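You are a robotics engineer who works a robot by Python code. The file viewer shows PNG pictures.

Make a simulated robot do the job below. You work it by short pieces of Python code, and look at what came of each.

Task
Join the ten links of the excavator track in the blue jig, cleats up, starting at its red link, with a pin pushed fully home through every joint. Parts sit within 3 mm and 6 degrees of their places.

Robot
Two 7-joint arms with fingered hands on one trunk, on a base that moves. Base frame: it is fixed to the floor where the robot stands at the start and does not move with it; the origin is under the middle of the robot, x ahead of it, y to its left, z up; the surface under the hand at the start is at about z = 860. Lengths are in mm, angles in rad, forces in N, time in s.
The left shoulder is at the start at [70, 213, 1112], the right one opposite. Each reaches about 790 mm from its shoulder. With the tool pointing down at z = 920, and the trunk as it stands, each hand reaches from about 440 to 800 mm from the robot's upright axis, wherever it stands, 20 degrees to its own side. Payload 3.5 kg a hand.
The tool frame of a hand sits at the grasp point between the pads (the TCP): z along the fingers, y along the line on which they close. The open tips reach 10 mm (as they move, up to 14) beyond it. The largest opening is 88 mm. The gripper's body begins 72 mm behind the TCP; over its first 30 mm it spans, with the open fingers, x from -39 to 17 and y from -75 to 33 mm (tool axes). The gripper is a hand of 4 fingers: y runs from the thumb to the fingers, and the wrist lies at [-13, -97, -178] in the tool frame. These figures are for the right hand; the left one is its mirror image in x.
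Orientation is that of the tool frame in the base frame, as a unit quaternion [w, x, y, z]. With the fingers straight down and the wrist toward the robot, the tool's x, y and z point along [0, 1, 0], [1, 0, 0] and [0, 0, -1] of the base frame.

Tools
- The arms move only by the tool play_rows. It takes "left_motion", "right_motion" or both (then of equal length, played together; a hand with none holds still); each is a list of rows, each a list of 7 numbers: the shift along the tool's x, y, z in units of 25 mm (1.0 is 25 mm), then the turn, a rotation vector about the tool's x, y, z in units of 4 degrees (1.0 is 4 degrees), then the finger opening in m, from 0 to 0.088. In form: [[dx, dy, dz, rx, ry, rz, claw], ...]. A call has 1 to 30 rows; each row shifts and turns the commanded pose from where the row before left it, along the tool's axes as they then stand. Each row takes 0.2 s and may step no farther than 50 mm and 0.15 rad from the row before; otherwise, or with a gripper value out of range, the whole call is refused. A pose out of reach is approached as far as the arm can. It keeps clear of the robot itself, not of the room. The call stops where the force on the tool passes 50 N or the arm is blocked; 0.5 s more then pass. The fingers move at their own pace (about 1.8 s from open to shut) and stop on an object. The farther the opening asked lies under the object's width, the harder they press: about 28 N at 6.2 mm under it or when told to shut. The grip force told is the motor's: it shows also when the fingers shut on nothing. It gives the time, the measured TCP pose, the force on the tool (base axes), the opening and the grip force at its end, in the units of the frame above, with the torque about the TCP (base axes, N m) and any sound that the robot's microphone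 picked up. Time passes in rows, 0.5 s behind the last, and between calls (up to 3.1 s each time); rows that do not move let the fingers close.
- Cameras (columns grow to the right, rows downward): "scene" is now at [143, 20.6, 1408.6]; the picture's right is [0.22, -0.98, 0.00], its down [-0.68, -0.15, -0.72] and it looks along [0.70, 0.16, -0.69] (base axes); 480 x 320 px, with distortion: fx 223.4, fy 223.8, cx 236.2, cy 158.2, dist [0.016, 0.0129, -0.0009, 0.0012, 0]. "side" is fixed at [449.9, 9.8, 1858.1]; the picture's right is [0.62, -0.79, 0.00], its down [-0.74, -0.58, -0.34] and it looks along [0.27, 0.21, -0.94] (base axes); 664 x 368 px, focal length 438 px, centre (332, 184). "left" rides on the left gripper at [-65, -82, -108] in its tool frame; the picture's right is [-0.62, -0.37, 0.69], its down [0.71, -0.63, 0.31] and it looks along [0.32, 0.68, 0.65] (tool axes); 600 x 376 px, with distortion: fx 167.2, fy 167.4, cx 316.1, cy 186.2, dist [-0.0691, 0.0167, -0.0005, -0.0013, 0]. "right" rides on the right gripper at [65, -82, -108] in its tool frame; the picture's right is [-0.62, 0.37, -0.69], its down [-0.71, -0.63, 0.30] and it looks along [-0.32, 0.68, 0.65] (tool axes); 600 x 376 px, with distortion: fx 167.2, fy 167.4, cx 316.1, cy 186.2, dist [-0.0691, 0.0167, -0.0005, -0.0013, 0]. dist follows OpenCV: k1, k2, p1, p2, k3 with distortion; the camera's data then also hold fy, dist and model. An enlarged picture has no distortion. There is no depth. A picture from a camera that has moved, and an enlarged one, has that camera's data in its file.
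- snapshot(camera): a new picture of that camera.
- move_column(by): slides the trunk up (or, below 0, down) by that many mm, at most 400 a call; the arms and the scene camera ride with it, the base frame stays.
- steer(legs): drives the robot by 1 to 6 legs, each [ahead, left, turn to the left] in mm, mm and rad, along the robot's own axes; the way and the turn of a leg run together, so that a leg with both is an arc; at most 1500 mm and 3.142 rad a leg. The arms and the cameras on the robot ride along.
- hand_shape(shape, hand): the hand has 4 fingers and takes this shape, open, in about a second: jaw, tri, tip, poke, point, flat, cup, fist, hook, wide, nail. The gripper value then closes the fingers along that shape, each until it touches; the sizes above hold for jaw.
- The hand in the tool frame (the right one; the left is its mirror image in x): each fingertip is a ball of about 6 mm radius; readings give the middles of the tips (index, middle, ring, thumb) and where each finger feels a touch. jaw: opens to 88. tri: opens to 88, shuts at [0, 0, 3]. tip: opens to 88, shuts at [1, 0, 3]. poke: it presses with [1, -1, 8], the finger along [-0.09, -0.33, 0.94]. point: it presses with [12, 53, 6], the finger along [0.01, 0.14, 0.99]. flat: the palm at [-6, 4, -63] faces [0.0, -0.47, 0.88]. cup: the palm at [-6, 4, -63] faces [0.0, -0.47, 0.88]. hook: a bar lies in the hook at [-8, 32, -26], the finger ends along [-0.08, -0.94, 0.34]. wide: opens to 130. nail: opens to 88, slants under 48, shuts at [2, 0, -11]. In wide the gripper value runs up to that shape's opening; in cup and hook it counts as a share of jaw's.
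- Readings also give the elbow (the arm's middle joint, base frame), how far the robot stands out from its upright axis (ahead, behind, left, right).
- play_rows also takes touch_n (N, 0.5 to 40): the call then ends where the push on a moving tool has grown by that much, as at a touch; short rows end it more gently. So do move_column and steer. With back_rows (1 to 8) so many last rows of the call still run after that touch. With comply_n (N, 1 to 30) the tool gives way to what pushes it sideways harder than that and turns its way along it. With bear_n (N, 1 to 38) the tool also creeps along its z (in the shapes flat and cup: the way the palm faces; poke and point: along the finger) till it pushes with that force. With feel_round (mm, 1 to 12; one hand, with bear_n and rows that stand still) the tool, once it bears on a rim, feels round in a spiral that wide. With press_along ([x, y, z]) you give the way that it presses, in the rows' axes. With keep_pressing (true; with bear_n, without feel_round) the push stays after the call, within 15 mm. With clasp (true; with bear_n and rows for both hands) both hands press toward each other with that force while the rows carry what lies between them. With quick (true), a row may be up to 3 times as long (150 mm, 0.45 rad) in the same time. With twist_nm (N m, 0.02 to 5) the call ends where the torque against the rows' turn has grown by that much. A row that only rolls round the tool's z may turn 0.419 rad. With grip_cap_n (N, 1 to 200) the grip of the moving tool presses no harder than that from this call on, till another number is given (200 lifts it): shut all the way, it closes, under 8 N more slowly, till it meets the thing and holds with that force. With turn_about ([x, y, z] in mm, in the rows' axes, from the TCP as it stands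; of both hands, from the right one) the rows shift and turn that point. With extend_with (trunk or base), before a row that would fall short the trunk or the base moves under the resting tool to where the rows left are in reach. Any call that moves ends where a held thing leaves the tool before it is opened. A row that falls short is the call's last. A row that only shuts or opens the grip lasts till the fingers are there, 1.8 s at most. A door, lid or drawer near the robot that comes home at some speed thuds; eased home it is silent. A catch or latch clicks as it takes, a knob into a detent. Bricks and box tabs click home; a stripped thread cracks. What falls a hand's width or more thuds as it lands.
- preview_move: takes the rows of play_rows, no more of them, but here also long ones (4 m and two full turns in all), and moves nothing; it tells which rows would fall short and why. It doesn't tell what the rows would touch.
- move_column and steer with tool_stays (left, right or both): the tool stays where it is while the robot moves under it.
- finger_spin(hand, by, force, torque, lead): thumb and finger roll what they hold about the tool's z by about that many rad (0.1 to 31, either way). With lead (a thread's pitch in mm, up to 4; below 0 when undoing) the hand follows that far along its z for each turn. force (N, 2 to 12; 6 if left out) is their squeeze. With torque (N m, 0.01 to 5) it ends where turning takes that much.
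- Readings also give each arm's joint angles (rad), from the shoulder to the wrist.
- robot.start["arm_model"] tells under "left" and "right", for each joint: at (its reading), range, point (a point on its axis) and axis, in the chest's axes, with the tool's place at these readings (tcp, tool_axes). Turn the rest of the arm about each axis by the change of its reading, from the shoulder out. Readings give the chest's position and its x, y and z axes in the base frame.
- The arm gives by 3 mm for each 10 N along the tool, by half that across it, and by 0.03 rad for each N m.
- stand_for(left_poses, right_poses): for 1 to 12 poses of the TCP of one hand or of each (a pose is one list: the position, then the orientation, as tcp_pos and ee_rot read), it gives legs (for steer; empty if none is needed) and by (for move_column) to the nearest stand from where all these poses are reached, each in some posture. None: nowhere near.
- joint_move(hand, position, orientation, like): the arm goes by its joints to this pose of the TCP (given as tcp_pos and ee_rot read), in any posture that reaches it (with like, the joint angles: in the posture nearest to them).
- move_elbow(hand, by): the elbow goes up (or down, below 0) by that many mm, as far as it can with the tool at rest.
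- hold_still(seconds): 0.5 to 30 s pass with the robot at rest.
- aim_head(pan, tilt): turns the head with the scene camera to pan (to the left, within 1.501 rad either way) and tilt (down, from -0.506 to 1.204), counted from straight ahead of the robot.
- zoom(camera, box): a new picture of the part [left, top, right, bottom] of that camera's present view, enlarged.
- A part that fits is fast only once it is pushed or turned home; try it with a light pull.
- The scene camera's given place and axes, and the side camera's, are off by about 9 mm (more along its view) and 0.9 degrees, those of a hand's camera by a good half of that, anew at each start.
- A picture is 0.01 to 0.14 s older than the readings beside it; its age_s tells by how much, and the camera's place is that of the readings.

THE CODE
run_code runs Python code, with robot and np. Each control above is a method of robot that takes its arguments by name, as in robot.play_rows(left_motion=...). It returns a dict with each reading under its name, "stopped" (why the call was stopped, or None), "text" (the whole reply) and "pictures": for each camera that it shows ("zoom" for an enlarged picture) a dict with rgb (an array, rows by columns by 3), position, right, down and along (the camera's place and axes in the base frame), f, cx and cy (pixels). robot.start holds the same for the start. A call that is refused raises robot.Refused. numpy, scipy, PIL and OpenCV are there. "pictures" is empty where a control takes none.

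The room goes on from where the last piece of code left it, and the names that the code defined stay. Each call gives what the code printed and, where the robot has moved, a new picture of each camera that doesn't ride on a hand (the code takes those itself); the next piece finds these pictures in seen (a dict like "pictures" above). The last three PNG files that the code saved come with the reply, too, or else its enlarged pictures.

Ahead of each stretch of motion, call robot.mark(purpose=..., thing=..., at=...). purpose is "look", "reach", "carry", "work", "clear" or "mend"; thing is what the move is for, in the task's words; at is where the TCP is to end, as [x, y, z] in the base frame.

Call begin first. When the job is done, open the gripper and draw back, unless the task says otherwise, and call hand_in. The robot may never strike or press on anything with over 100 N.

Request:
begin()

```text
The code runs in /workdir/runs/start0.
time_s: 0.0
left_tcp_pos: [431.2, 359.0, 1168.4]
left_ee_rot: [0.0, 0.708, 0.706, 0.0]
left_ft_force: [-0.1, -0.5, -0.2]
left_wrist_torque: [0.03, -0.01, 0.0]
left_gripper_width: 87.7
left_finger_force: 0.1
left_shape: jaw
left_fingertips: [[-4.9, 48.3, 2.3], [8.8, 49.3, 2.5], [23.3, 50.6, 0.2], [0.1, -49.8, 0.8]]
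left_joint angles: [2.909, -0.201, -1.031, 1.847, -1.021, -0.552, -0.044]
left_elbow: [152.1, 177.5, 1393.7]
right_tcp_pos: [556.2, -75.3, 1122.3]
right_ee_rot: [0.0, 0.707, 0.707, -0.001]
right_ft_force: [0.8, 0.2, 0.8]
right_wrist_torque: [0.0, 0.03, -0.02]
right_gripper_width: 87.9
right_finger_force: 0.0
right_shape: jaw
right_fingertips: [[5.2, 49.1, 1.6], [-8.6, 50.2, 3.1], [-22.7, 50.3, -0.5], [0.0, -49.4, -0.1]]
right_joint angles: [2.669, 0.112, 0.731, 1.553, 0.791, -0.461, -0.138]
right_elbow: [224.3, -226.5, 1365.8]
trunk travel left (down, up): [-675.0, 165.0]
robot x, y, heading: [0.5, 1.3, -0.002]
stands out: [621.0, 265.0, 410.0, 294.0]
chest position: [3.5, 0.4, 1112.4]
chest axes: [[1.0, 0.0, -0.0026], [0.0, 1.0, -0.0006], [0.0026, 0.0006, 1.0]]
head pan, tilt: [0.216, 0.764]
at 0 s; pictures: scene, side
```

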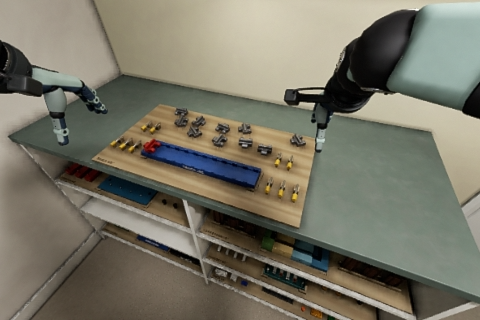

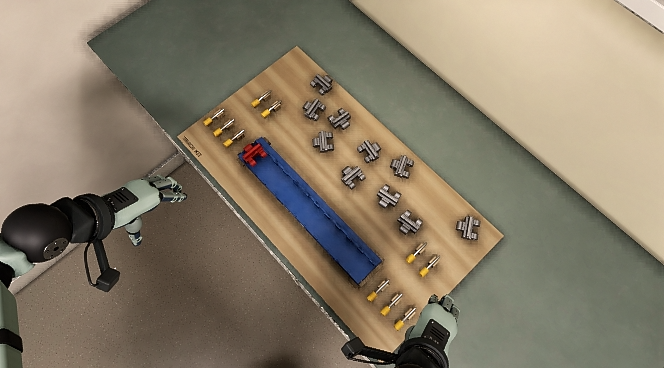

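```python
import numpy as np, json
from PIL import Image
print(robot.start.keys())
for k,v in robot.start['pictures'].items():
    print(k,{a:(b if a!='rgb' else b.shape) for a,b in v.items()})
print(robot.start['arm_model'])
r=robot.zoom(camera='side',box=[190,80,330,200])
r2=robot.zoom(camera='side',box=[290,60,430,200])
r3=robot.zoom(camera='side',box=[330,190,490,340])
for k,v in r['pictures'].items():
    print(k,{a:(b if a!='rgb' else b.shape) for a,b in v.items()})
```

```text
dict_keys(['stopped', 'text', 'time_s', 'left_tcp_pos', 'left_ee_rot', 'left_ft_force', 'left_wrist_torque', 'left_gripper_width', 'left_finger_force', 'left_shape', 'left_fingertips', 'left_joint angles', 'left_elbow', 'right_tcp_pos', 'right_ee_rot', 'right_ft_force', 'right_wrist_torque', 'right_gripper_width', 'right_finger_force', 'right_shape', 'right_fingertips', 'right_joint angles', 'right_elbow', 'trunk travel left (down, up)', 'robot x, y, heading', 'stands out', 'chest position', 'chest axes', 'head pan, tilt', 'pictures', 'arm_model'])
scene {'position': array([ 143. ,   20.6, 1408.6]), 'right': array([ 0.2155, -0.9765,  0.    ]), 'down': array([-0.6775, -0.1495, -0.7202]), 'along': array([ 0.7033,  0.1552, -0.6938]), 'f': 223.4, 'cx': 236.2, 'cy': 158.2, 'fy': 223.8, 'dist': array([ 0.016 ,  0.0129, -0.0009,  0.0012,  0.    ]), 'model': 'radial', 'age_s': 0.018, 'rgb': (320, 480, 3)}
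right {'position': array([ 474.4,  -10.5, 1231.3]), 'right': array([ 0.3703, -0.6193,  0.6924]), 'down': array([-0.6297, -0.7154, -0.3031]), 'along': array([ 0.683 , -0.3237, -0.6548]), 'f': 167.2, 'cx': 316.1, 'cy': 186.2, 'fy': 167.4, 'dist': array([-0.0691,  0.0167, -0.0005, -0.0013,  0.    ]), 'model': 'radial', 'age_s': 0.041, 'rgb': (376, 600, 3)}
left {'position': array([ 348.6,  295.9, 1277.3]), 'right': array([-0.3697, -0.62  , -0.692 ]), 'down': array([-0.6296,  0.7149, -0.3042]), 'along': array([ 0.6833,  0.3233, -0.6547]), 'f': 167.2, 'cx': 316.1, 'cy': 186.2, 'fy': 167.4, 'dist': array([-0.0691,  0.0167, -0.0005, -0.0013,  0.    ]), 'model': 'radial', 'age_s': 0.033, 'rgb': (376, 600, 3)}
side {'position': array([ 449.9,    9.8, 1858.1]), 'right': array([ 0.6151, -0.7884,  0.    ]), 'down': array([-0.7403, -0.5775, -0.3441]), 'along': array([ 0.2713,  0.2117, -0.9389]), 'f': 438.2, 'cx': 332.0, 'cy': 184.0, 'age_s': 0.016, 'rgb': (368, 664, 3)}
{'left': {'at': [2.90981, -0.20054, -1.03184, 1.84656, -1.02084, -0.551, -0.04398], 'range': [[-1.15192, 2.96706], [-0.40143, 2.56563], [-2.56563, 2.56563], [0.03491, 2.51327], [-1.46608, 1.46608], [-2.00713, 2.00713], [-3.00197, 3.00197]], 'point': [[67.1, 144.8, 0.4], [67.1, 212.2, 0.5], [86.8, 194.6, 84.9], [148.4, 177.6, 283.5], [260.3, 370.1, 263.6], [327.6, 371.7, 237.5], [360.9, 371.7, 193.7]], 'axis': [[0.0, -1.0, -0.0006], [-0.9738, -0.0001, 0.2272], [-0.2226, 0.1998, -0.9542], [-0.8126, 0.5028, 0.2949], [0.3609, 0.0367, 0.9319], [0.0345, -0.9991, 0.026], [-0.6051, -0.0002, 0.7961]], 'slides': [False, False, False, False, False, False, False], 'tcp': [425.3, 359.2, 60.0], 'tool_axes': [[0.0005, 1.0, 0.0006], [1.0, -0.0005, 0.0041], [0.0041, 0.0006, -1.0]]}, 'right': {'at': [2.66948, 0.11257, 0.73112, 1.55404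, 0.79098, -0.45989, -0.13788], 'range': [[-1.15192, 2.96706], [-0.40143, 2.56563], [-2.56563, 2.56563], [0.03491, 2.51327], [-1.46608, 1.46608], [-2.00713, 2.00713], [-3.00197, 3.00197]], 'point': [[67.1, -146.0, 0.3], [67.1, -213.5, 0.2], [106.9, -223.5, 78.7], [220.0, -227.6, 253.9], [388.9, -84.6, 223.2], [453.4, -88.9, 190.8], [486.7, -88.9, 147.0]], 'axis': [[0.0, -1.0, -0.0006], [0.8917, 0.0003, -0.4525], [0.4497, -0.1128, 0.886], [-0.5577, 0.7395, 0.3771], [-0.4379, 0.1239, -0.8904], [-0.1093, -0.9905, -0.084], [0.6052, 0.0007, -0.7961]], 'slides': [False, False, False, False, False, False, False], 'tcp': [551.1, -76.2, 13.4], 'tool_axes': [[-0.0002, 1.0, 0.0008], [1.0, 0.0002, 0.0043], [0.0043, 0.0008, -1.0]]}}
zoom {'position': array([ 449.9,    9.8, 1858.1]), 'right': array([ 0.6151, -0.7884,  0.    ]), 'down': array([-0.7403, -0.5775, -0.3441]), 'along': array([ 0.2713,  0.2117, -0.9389]), 'f': 1343.9, 'cx': 552.8, 'cy': 318.9, 'age_s': 0.016, 'rgb': (368, 664, 3)}
at 0 s; pictures: 002_zoom.png, 003_zoom.png, 004_zoom.png
```

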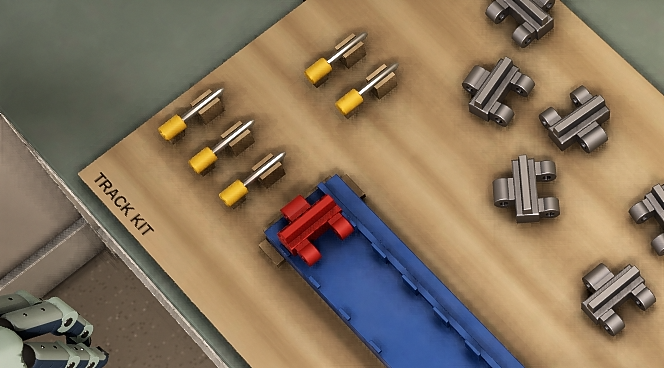

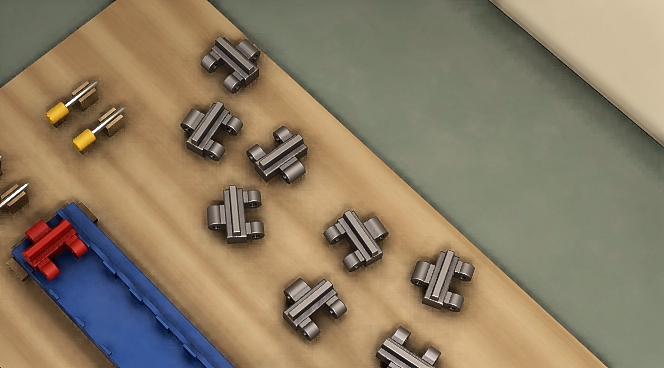

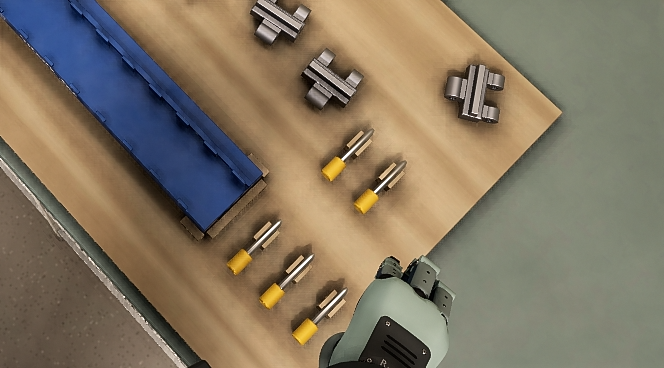

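```python
def save(r,name,key='zoom'):
    Image.fromarray(r['pictures'][key]['rgb']).save(name)
r=robot.zoom(camera='side',box=[225,125,295,185]);save(r,'a.png')
r=robot.zoom(camera='scene',box=[125,125,205,180]);save(r,'b.png')
r=robot.zoom(camera='scene',box=[200,135,280,195]);save(r,'c.png')
```

```text
at 0 s; pictures: a.png, b.png, c.png
```

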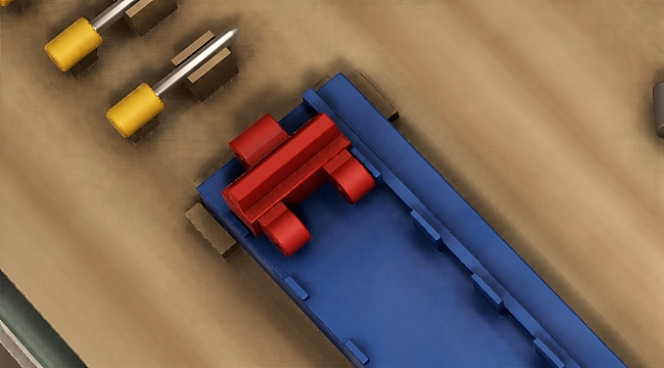

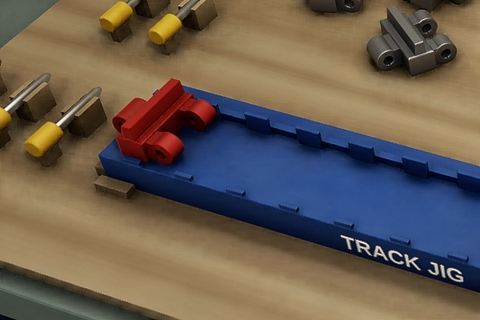

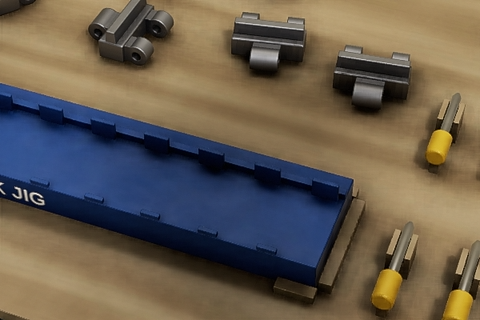

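```python
r=robot.zoom(camera='scene',box=[135,132,175,162]);save(r,'a.png')
r=robot.zoom(camera='scene',box=[205,122,245,152]);save(r,'b.png')
r=robot.zoom(camera='scene',box=[240,160,300,205]);save(r,'c.png')
```

```text
at 0 s; pictures: a.png, b.png, c.png
```

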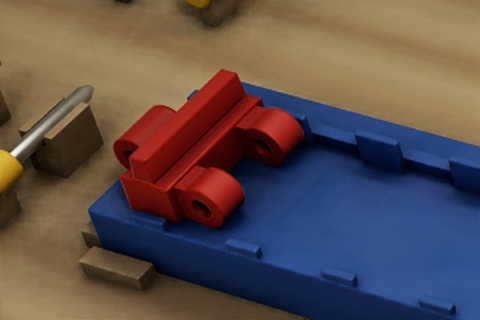

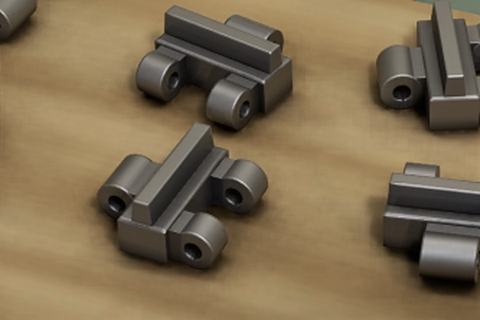

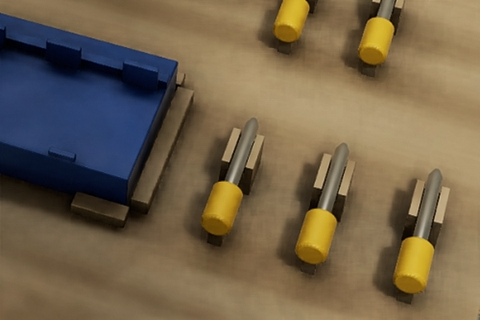

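```python
r=robot.snapshot(camera='left');save(r,'a.png','left')
r=robot.snapshot(camera='right');save(r,'b.png','right')
r=robot.zoom(camera='side',box=[330,230,440,320]);save(r,'c.png')
```

```text
at 0 s; pictures: a.png, b.png, c.png
```

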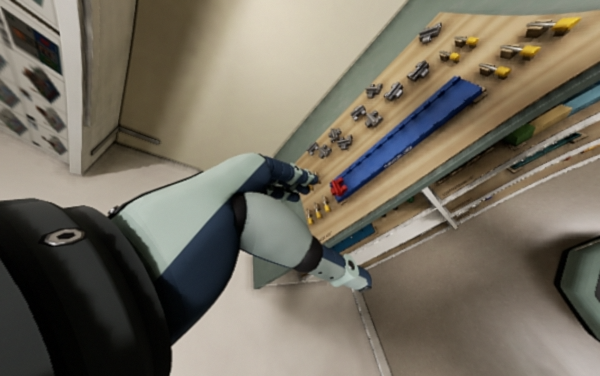

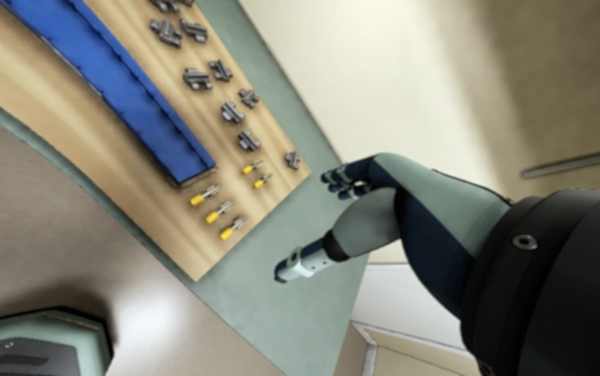

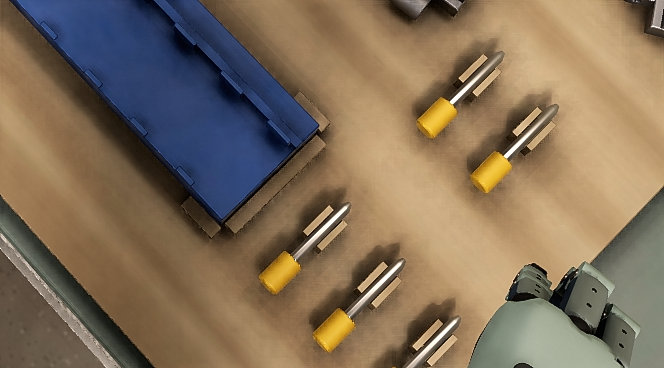

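```python
import cv2, pickle
from scipy.spatial.transform import Rotation as Rot
from scipy.optimize import least_squares
def camR(p): return np.array([p['right'],p['down'],p['along']])
def proj(p,X):
    X=np.atleast_2d(X); c=(X-p['position'])@camR(p).T
    x=c[:,0]/c[:,2]; y=c[:,1]/c[:,2]
    if 'dist' in p and p.get('dist') is not None:
        k1,k2,p1,p2,k3=p['dist']; r2=x*x+y*y; s=1+k1*r2+k2*r2*r2+k3*r2**3
        x,y=x*s+2*p1*x*y+p2*(r2+2*x*x), y*s+p1*(r2+2*y*y)+2*p2*x*y
    return np.c_[p['f']*x+p['cx'],p.get('fy',p['f'])*y+p['cy']]
def ray(p,uv):
    uv=np.atleast_2d(np.array(uv,float))
    if 'dist' in p and p.get('dist') is not None:
        K=np.array([[p['f'],0,p['cx']],[0,p.get('fy',p['f']),p['cy']],[0,0,1]])
        n=cv2.undistortPoints(uv.reshape(-1,1,2),K,np.array(p['dist'])).reshape(-1,2)
    else: n=np.c_[(uv[:,0]-p['cx'])/p['f'],(uv[:,1]-p['cy'])/p.get('fy',p['f'])]
    d=np.c_[n,np.ones(len(n))]@camR(p)
    return d/np.linalg.norm(d,axis=1)[:,None]
def onz(p,uv,z):
    d=ray(p,uv); t=(z-p['position'][2])/d[:,2]
    return p['position']+d*t[:,None]
def mosaic(cam,box,bw,bh,S=6):
    # undistorted virtual picture, S times enlarged, of box
    tiles=[]
    xs=np.arange(box[0],box[2],bw*0.9); ys=np.arange(box[1],box[3],bh*0.9)
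    W,H={'side':(664,368),'scene':(480,320),'left':(600,376),'right':(600,376)}[cam]
    for x in xs:
        for y in ys:
            x0=min(x,W-bw); y0=min(y,H-bh)
            tiles.append(robot.zoom(camera=cam,box=[float(x0),float(y0),float(x0+bw),float(y0+bh)])['pictures']['zoom'])
    return tiles
tl=mosaic('side',[170,40,510,360],110,61)
print(len(tl), {a:b for a,b in tl[3].items() if a!='rgb'})
tc=mosaic('scene',[85,98,325,230],80,53)
print(len(tc), {a:b for a,b in tc[3].items() if a!='rgb'})
Image.fromarray(tl[3]['rgb']).save('a.png')
```

```text
24 {'position': array([ 449.9,    9.8, 1858.1]), 'right': array([ 0.6151, -0.7884,  0.    ]), 'down': array([-0.7403, -0.5775, -0.3441]), 'along': array([ 0.2713,  0.2117, -0.9389]), 'f': 2643.7, 'cx': 977.5, 'cy': -124.9, 'age_s': 0.016}
12 {'position': array([ 143. ,   20.6, 1408.6]), 'right': array([ 0.2155, -0.9765,  0.    ]), 'down': array([-0.6775, -0.1495, -0.7202]), 'along': array([ 0.7033,  0.1552, -0.6938]), 'f': 1341.3, 'cx': 475.0, 'cy': 361.3, 'age_s': 0.018}
at 0 s; pictures: a.png
```

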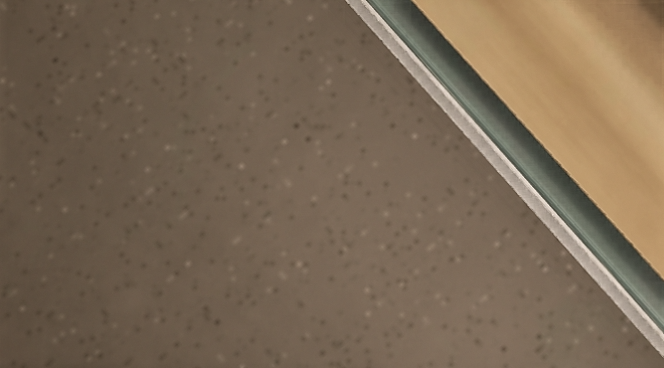

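```python
def ortho(tiles,z,xr,yr,res=0.5):
    # image: up=+x, left=+y
    xs=np.arange(xr[1],xr[0],-res); ys=np.arange(yr[1],yr[0],-res)
    Y,X=np.meshgrid(ys,xs); P=np.c_[X.ravel(),Y.ravel(),np.full(X.size,z)]
    out=np.zeros(X.shape+(3,),np.float32); wt=np.zeros(X.shape,np.float32)
    for t in tiles:
        uv=proj(t,P).astype(np.float32); u=uv[:,0].reshape(X.shape); v=uv[:,1].reshape(X.shape)
        H,W=t['rgb'].shape[:2]
        w=np.clip(np.minimum(np.minimum(u,W-1-u),np.minimum(v,H-1-v)),0,30)
        w*=(((P-t['position'])@t['along'])>0).reshape(X.shape)
        im=cv2.remap(t['rgb'],u,v,cv2.INTER_CUBIC).astype(np.float32)
        out+=im*w[...,None]; wt+=w
    return np.clip(out/np.maximum(wt,1e-6)[...,None],0,255).astype(np.uint8)
def grid(im,xr,yr,res,step=50):
    im=im.copy()
    for x in np.arange(np.ceil(xr[0]/step)*step,xr[1],step):
        r=int(round((xr[1]-x)/res)); cv2.line(im,(0,r),(im.shape[1],r),(0,255,0),1); cv2.putText(im,str(int(x)),(2,r-2),0,0.45,(255,255,255),1)
    for y in np.arange(np.ceil(yr[0]/step)*step,yr[1],step):
        c=int(round((yr[1]-y)/res)); cv2.line(im,(c,0),(c,im.shape[0]),(0,255,0),1); cv2.putText(im,str(int(y)),(c+2,12),0,0.45,(255,255,255),1)
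    return im
xr=(480,950);yr=(-150,650)
Image.fromarray(grid(ortho(tl,870,xr,yr,0.6),xr,yr,0.6)).save('a.png')
Image.fromarray(grid(ortho(tc,870,xr,yr,0.6),xr,yr,0.6)).save('b.png')
```

```text
at 0 s; pictures: a.png, b.png
```

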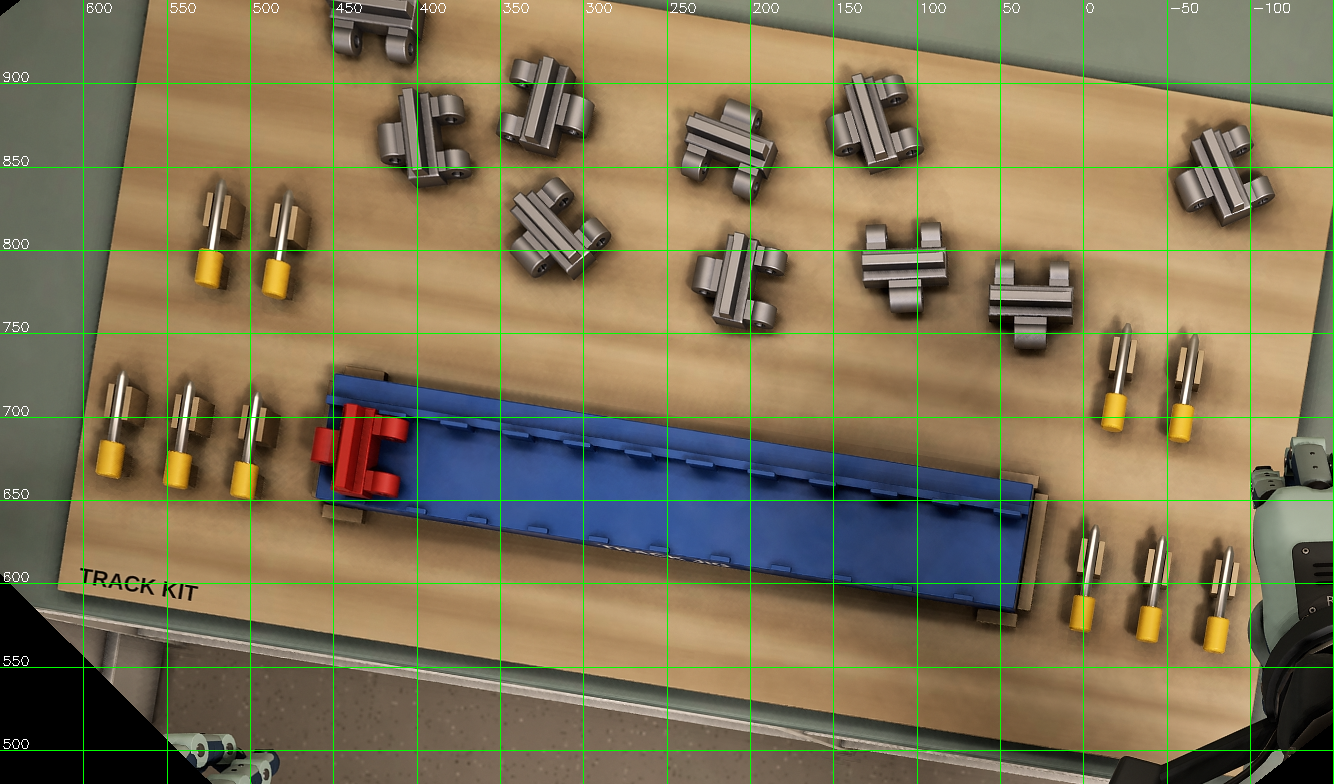

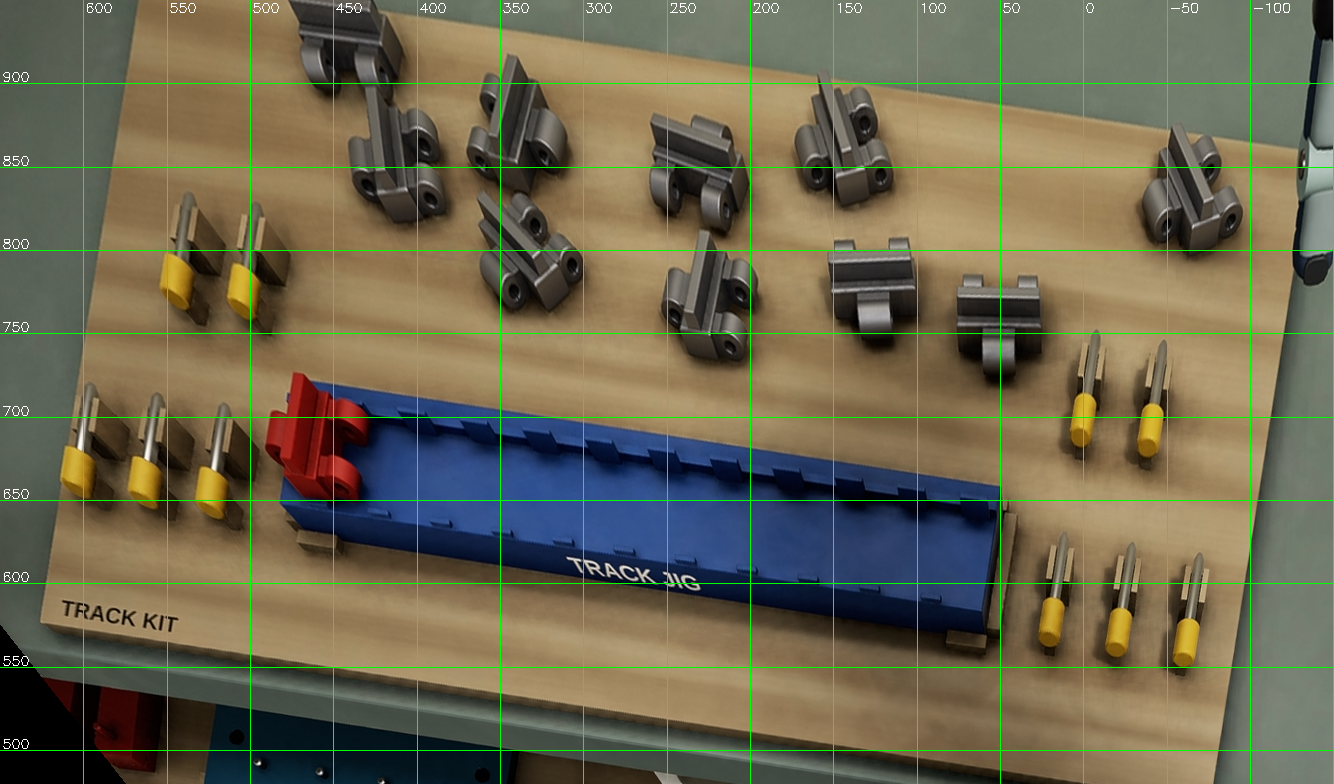

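```python
S0=robot.start
tr0=mosaic('right',[0,0,380,300],100,62.6)
tl0=mosaic('left',[280,0,600,300],100,62.6)
print(len(tr0),len(tl0))
xr=(480,1000);yr=(-200,650)
Image.fromarray(grid(ortho(tr0,865,xr,yr,0.6),xr,yr,0.6)).save('a.png')
Image.fromarray(grid(ortho(tl0,865,xr,yr,0.6),xr,yr,0.6)).save('b.png')
pickle.dump(dict(side=tl,scene=tc,right=tr0,left=tl0),open('v0.pkl','wb'))
```

```text
30 24
at 0 s; pictures: a.png, b.png
```

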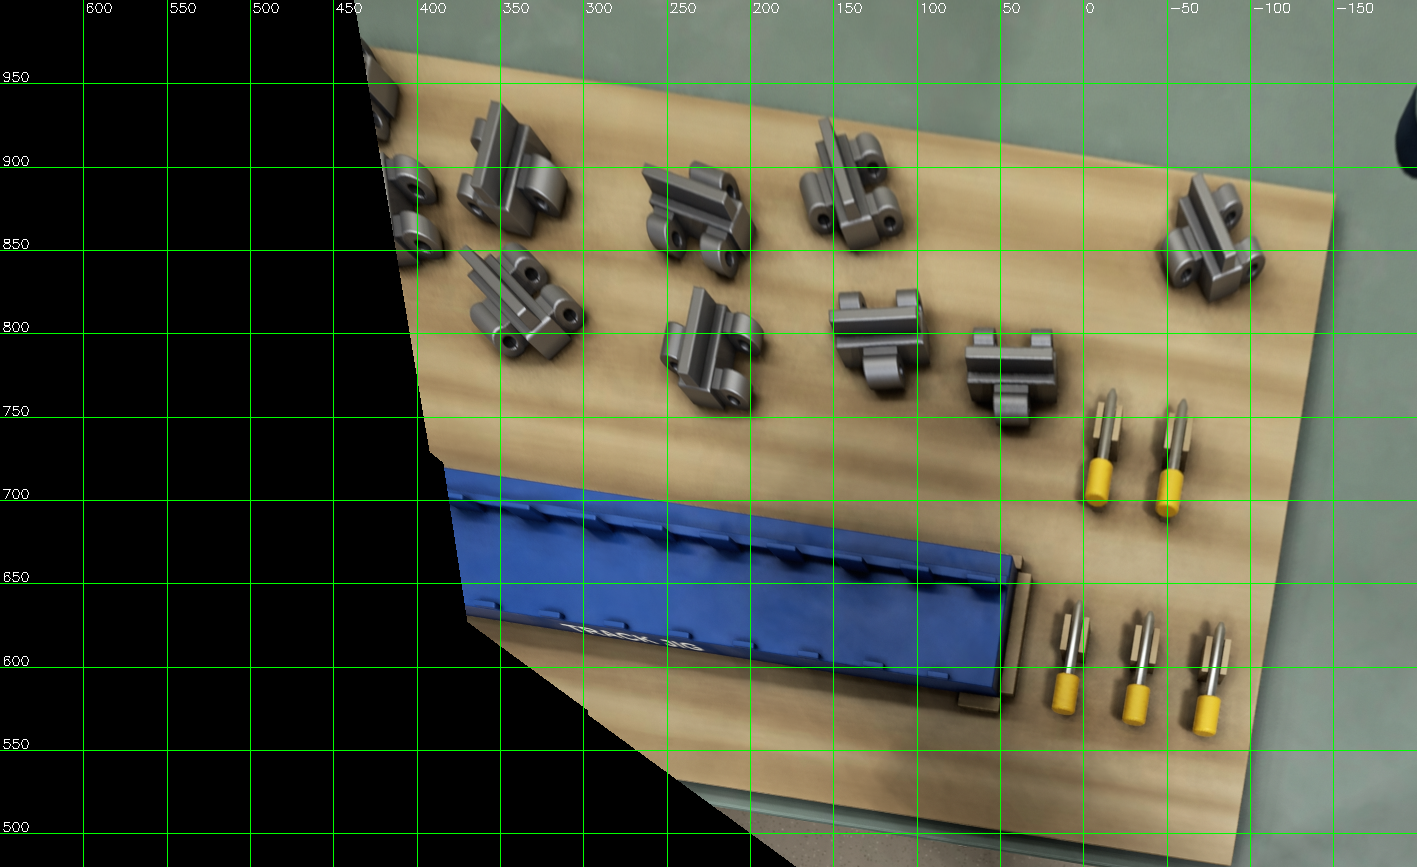

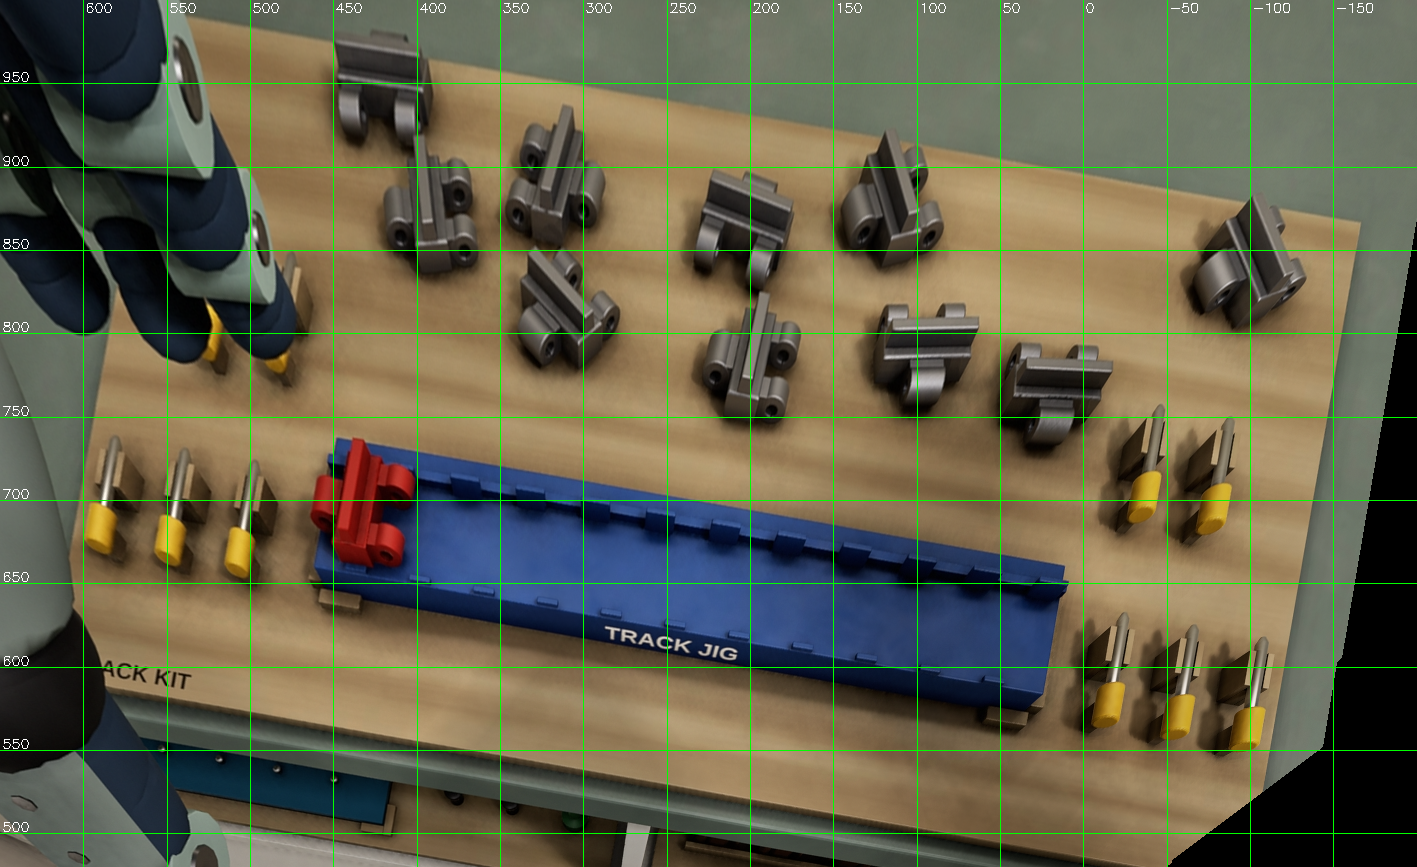

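```python
def merge(tiles):
    f=np.median([t['f'] for t in tiles])
    x0=min(-t['cx']/t['f'] for t in tiles)*f; x1=max((t['rgb'].shape[1]-t['cx'])/t['f'] for t in tiles)*f
    y0=min(-t['cy']/t['f'] for t in tiles)*f; y1=max((t['rgb'].shape[0]-t['cy'])/t['f'] for t in tiles)*f
    W=int(x1-x0);H=int(y1-y0); cx=-x0; cy=-y0
    out=np.zeros((H,W,3),np.float32); wt=np.zeros((H,W),np.float32)
    for t in tiles:
        h,w=t['rgb'].shape[:2]; s=f/t['f']
        M=np.array([[s,0,cx-s*t['cx']],[0,s,cy-s*t['cy']]])
        yy,xx=np.mgrid[0:h,0:w]; ww=np.clip(np.minimum(np.minimum(xx,w-1-xx),np.minimum(yy,h-1-yy)),0,30).astype(np.float32)+1e-3
        u0=max(int(M[0,2])-1,0);v0=max(int(M[1,2])-1,0);u1=min(int(M[0,2]+s*w)+2,W);v1=min(int(M[1,2]+s*h)+2,H)
        M2=M.copy();M2[0,2]-=u0;M2[1,2]-=v0
        im=cv2.warpAffine(t['rgb'],M2,(u1-u0,v1-v0),flags=cv2.INTER_CUBIC,borderMode=cv2.BORDER_REPLICATE).astype(np.float32)
        w2=cv2.warpAffine(ww,M2,(u1-u0,v1-v0))
        out[v0:v1,u0:u1]+=im*w2[...,None]; wt[v0:v1,u0:u1]+=w2
    v={k:np.array(tiles[0][k],float) for k in ['position','right','down','along']}
    R=camR(v); U,_,Vt=np.linalg.svd(R); R=U@Vt; v['right'],v['down'],v['along']=R
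    v.update(f=f,cx=cx,cy=cy,rgb=np.clip(out/np.maximum(wt,1e-6)[...,None],0,255).astype(np.uint8),mask=wt>0.5)
    return v
print(sorted(set(round(t['f']) for t in tr0)), sorted(set(round(t['f']) for t in tc)))
V0={'side':merge(tl),'scene':merge(tc),'right':merge(tr0),'left':merge(tl0)}
for k,v in V0.items(): print(k,v['rgb'].shape,v['f'])
def look(v,X,half=45,size=600,up=(0,0,1)):
    X=np.array(X,float); a=X-v['position']; d=np.linalg.norm(a); a/=d
    r=np.cross(a,up); r/=np.linalg.norm(r); dn=np.cross(a,r)
    W,H=(size,size) if np.isscalar(size) else size
    f=W/2/half*d
    p=dict(position=v['position'],right=r,down=dn,along=a,f=f,cx=W/2,cy=H/2)
    K1=np.array([[f,0,W/2],[0,f,H/2],[0,0,1]]);K0=np.array([[v['f'],0,v['cx']],[0,v['f'],v['cy']],[0,0,1]])
    Hm=K0@camR(v)@camR(p).T@np.linalg.inv(K1)
    p['rgb']=cv2.warpPerspective(v['rgb'],Hm,(W,H),flags=cv2.INTER_CUBIC|cv2.WARP_INVERSE_MAP)
    return p
def sheet(ims,n):
    while len(ims)%n: ims=ims+[np.zeros_like(ims[0])]
    return np.vstack([np.hstack(ims[i:i+n]) for i in range(0,len(ims),n)])
def sv(im,name='a.png'): Image.fromarray(im).save(name)
sv(sheet([look(V0['side'],(765,32,870),up=(1,0,0))['rgb'],look(V0['scene'],(758,50,870))['rgb'],look(V0['right'],(775,42,865))['rgb'],look(V0['left'],(765,18,865))['rgb']],2),'a.png')
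sv(sheet([look(V0['side'],(782,207,870),up=(1,0,0))['rgb'],look(V0['scene'],(770,225,870))['rgb'],look(V0['right'],(790,225,865))['rgb'],look(V0['left'],(785,200,865))['rgb']],2),'b.png')
sv(sheet([look(V0['side'],(625,30,870),70,up=(1,0,0))['rgb'],look(V0['scene'],(620,45,870),70)['rgb'],look(V0['right'],(625,40,865),70)['rgb'],look(V0['left'],(620,15,865),70)['rgb']],2),'c.png')
```

```text
[867, 875, 878, 882, 883, 889, 896, 899, 902, 909, 910, 912, 920, 921, 924, 929, 930, 931, 940, 943, 949, 958, 983, 992] [1341, 1344, 1353, 1355]
side (1978, 2455, 3) 2643.7
scene (895, 1773, 3) 1348.5
right (2016, 2662, 3) 909.2
left (2014, 1878, 3) 907.8
at 0 s; pictures: a.png, b.png, c.png
```

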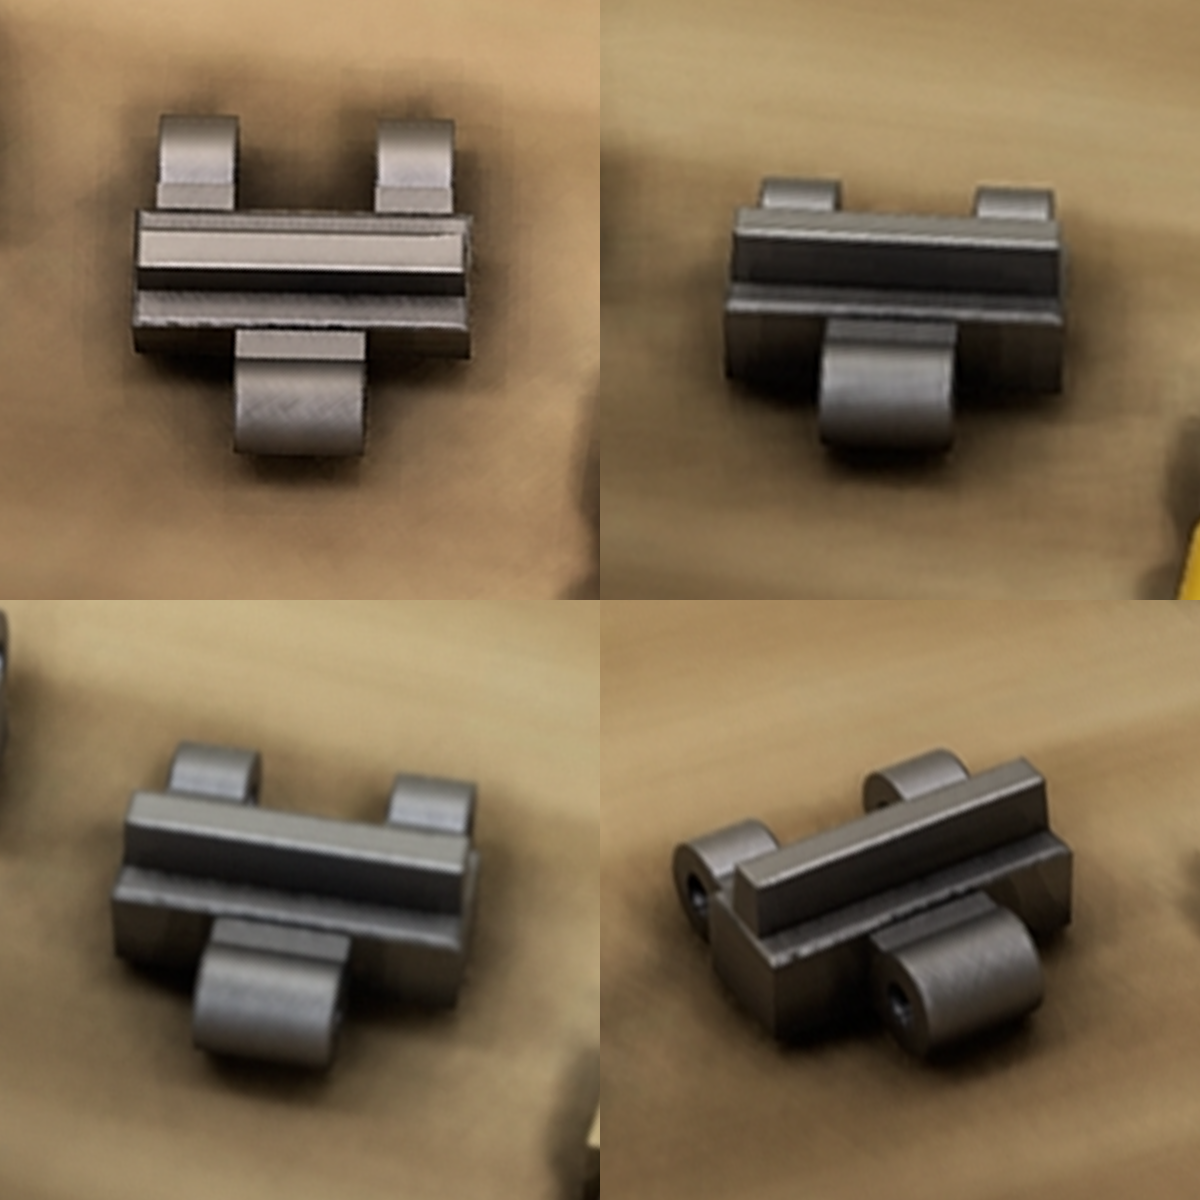

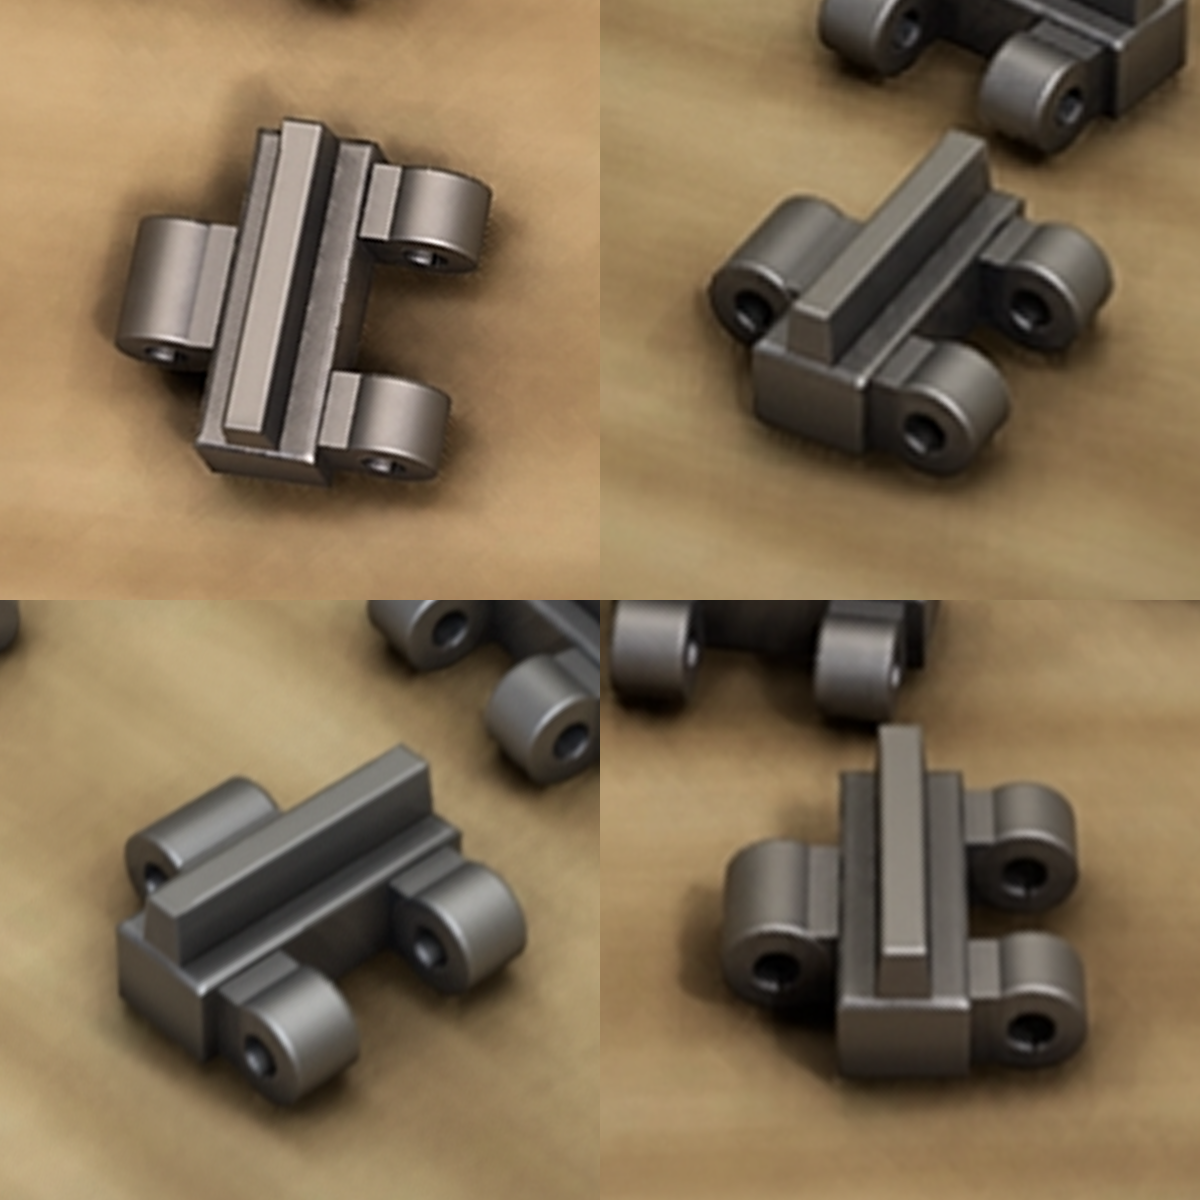

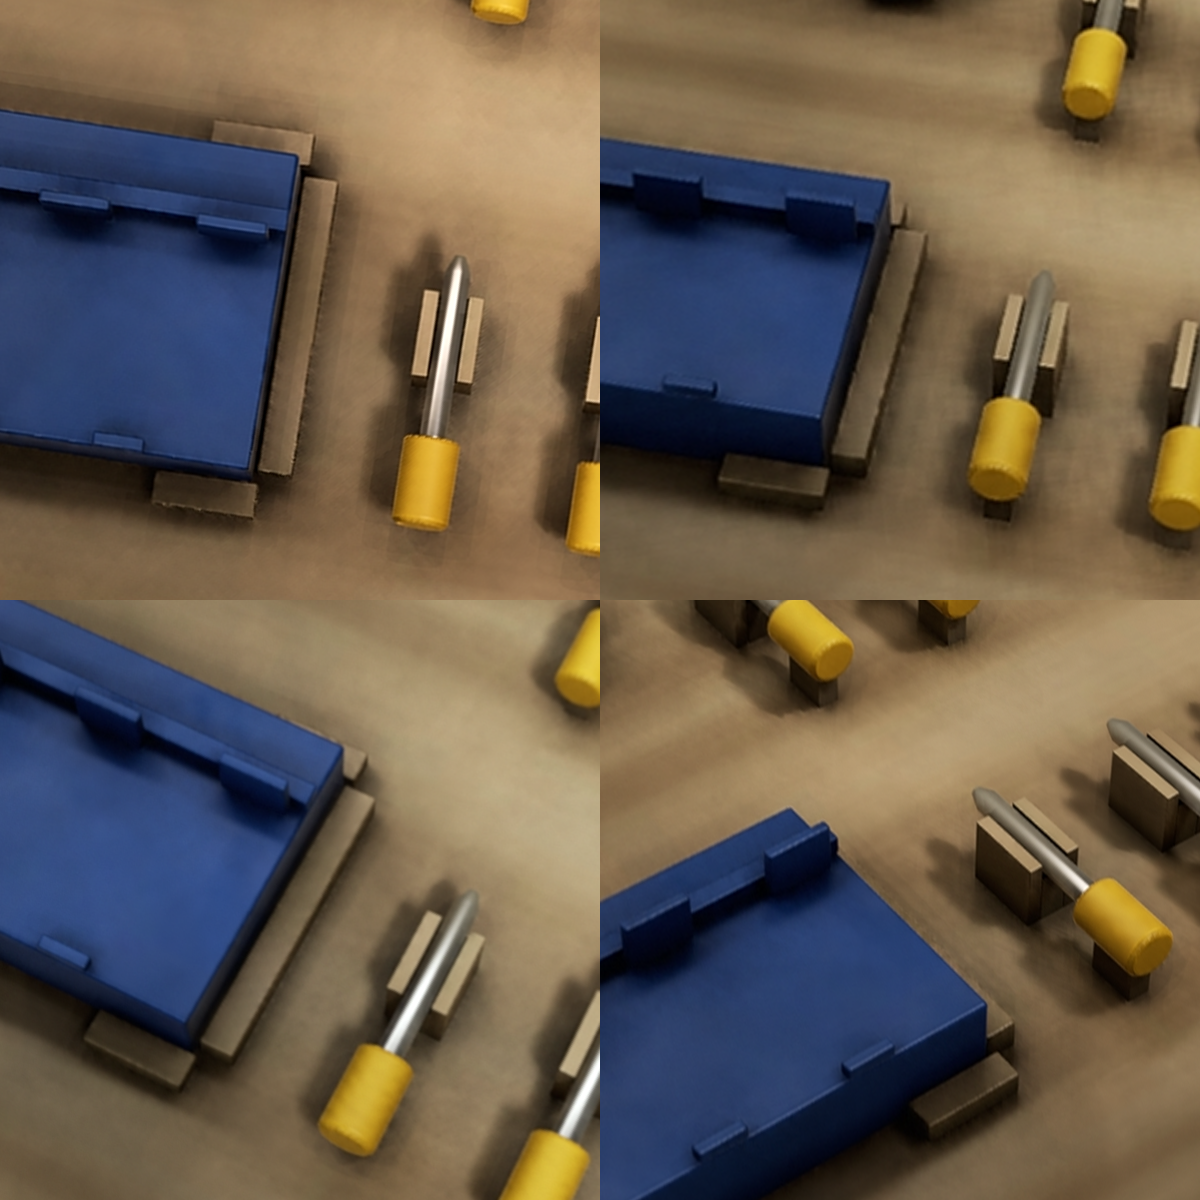

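```python
LK={}
def looks(name,cs,half):
    L={k:look(V0[k],c,half,up=(1,0,0) if k=='side' else (0,0,1)) for k,c in zip(['side','scene','right','left'],cs)}
    LK[name]=L
    return sheet([L[k]['rgb'] for k in L],2)
looks('a',[(765,32,870),(758,50,870),(775,42,865),(765,18,865)],45)
looks('b',[(782,207,870),(770,225,870),(790,225,865),(785,200,865)],45)
looks('c',[(625,30,870),(620,45,870),(625,40,865),(620,15,865)],70)
sv(looks('d',[(680,440,870),(680,460,870),(690,460,865),(695,440,865)],60),'a.png')
sv(looks('e',[(845,-85,870),(835,-65,870),(855,-75,865),(840,-100,865)],70),'b.png')
sv(looks('f',[(870,360,870),(860,380,870),(880,370,865),(880,360,865)],90),'c.png')
```

```text
at 0 s; pictures: a.png, b.png, c.png
```

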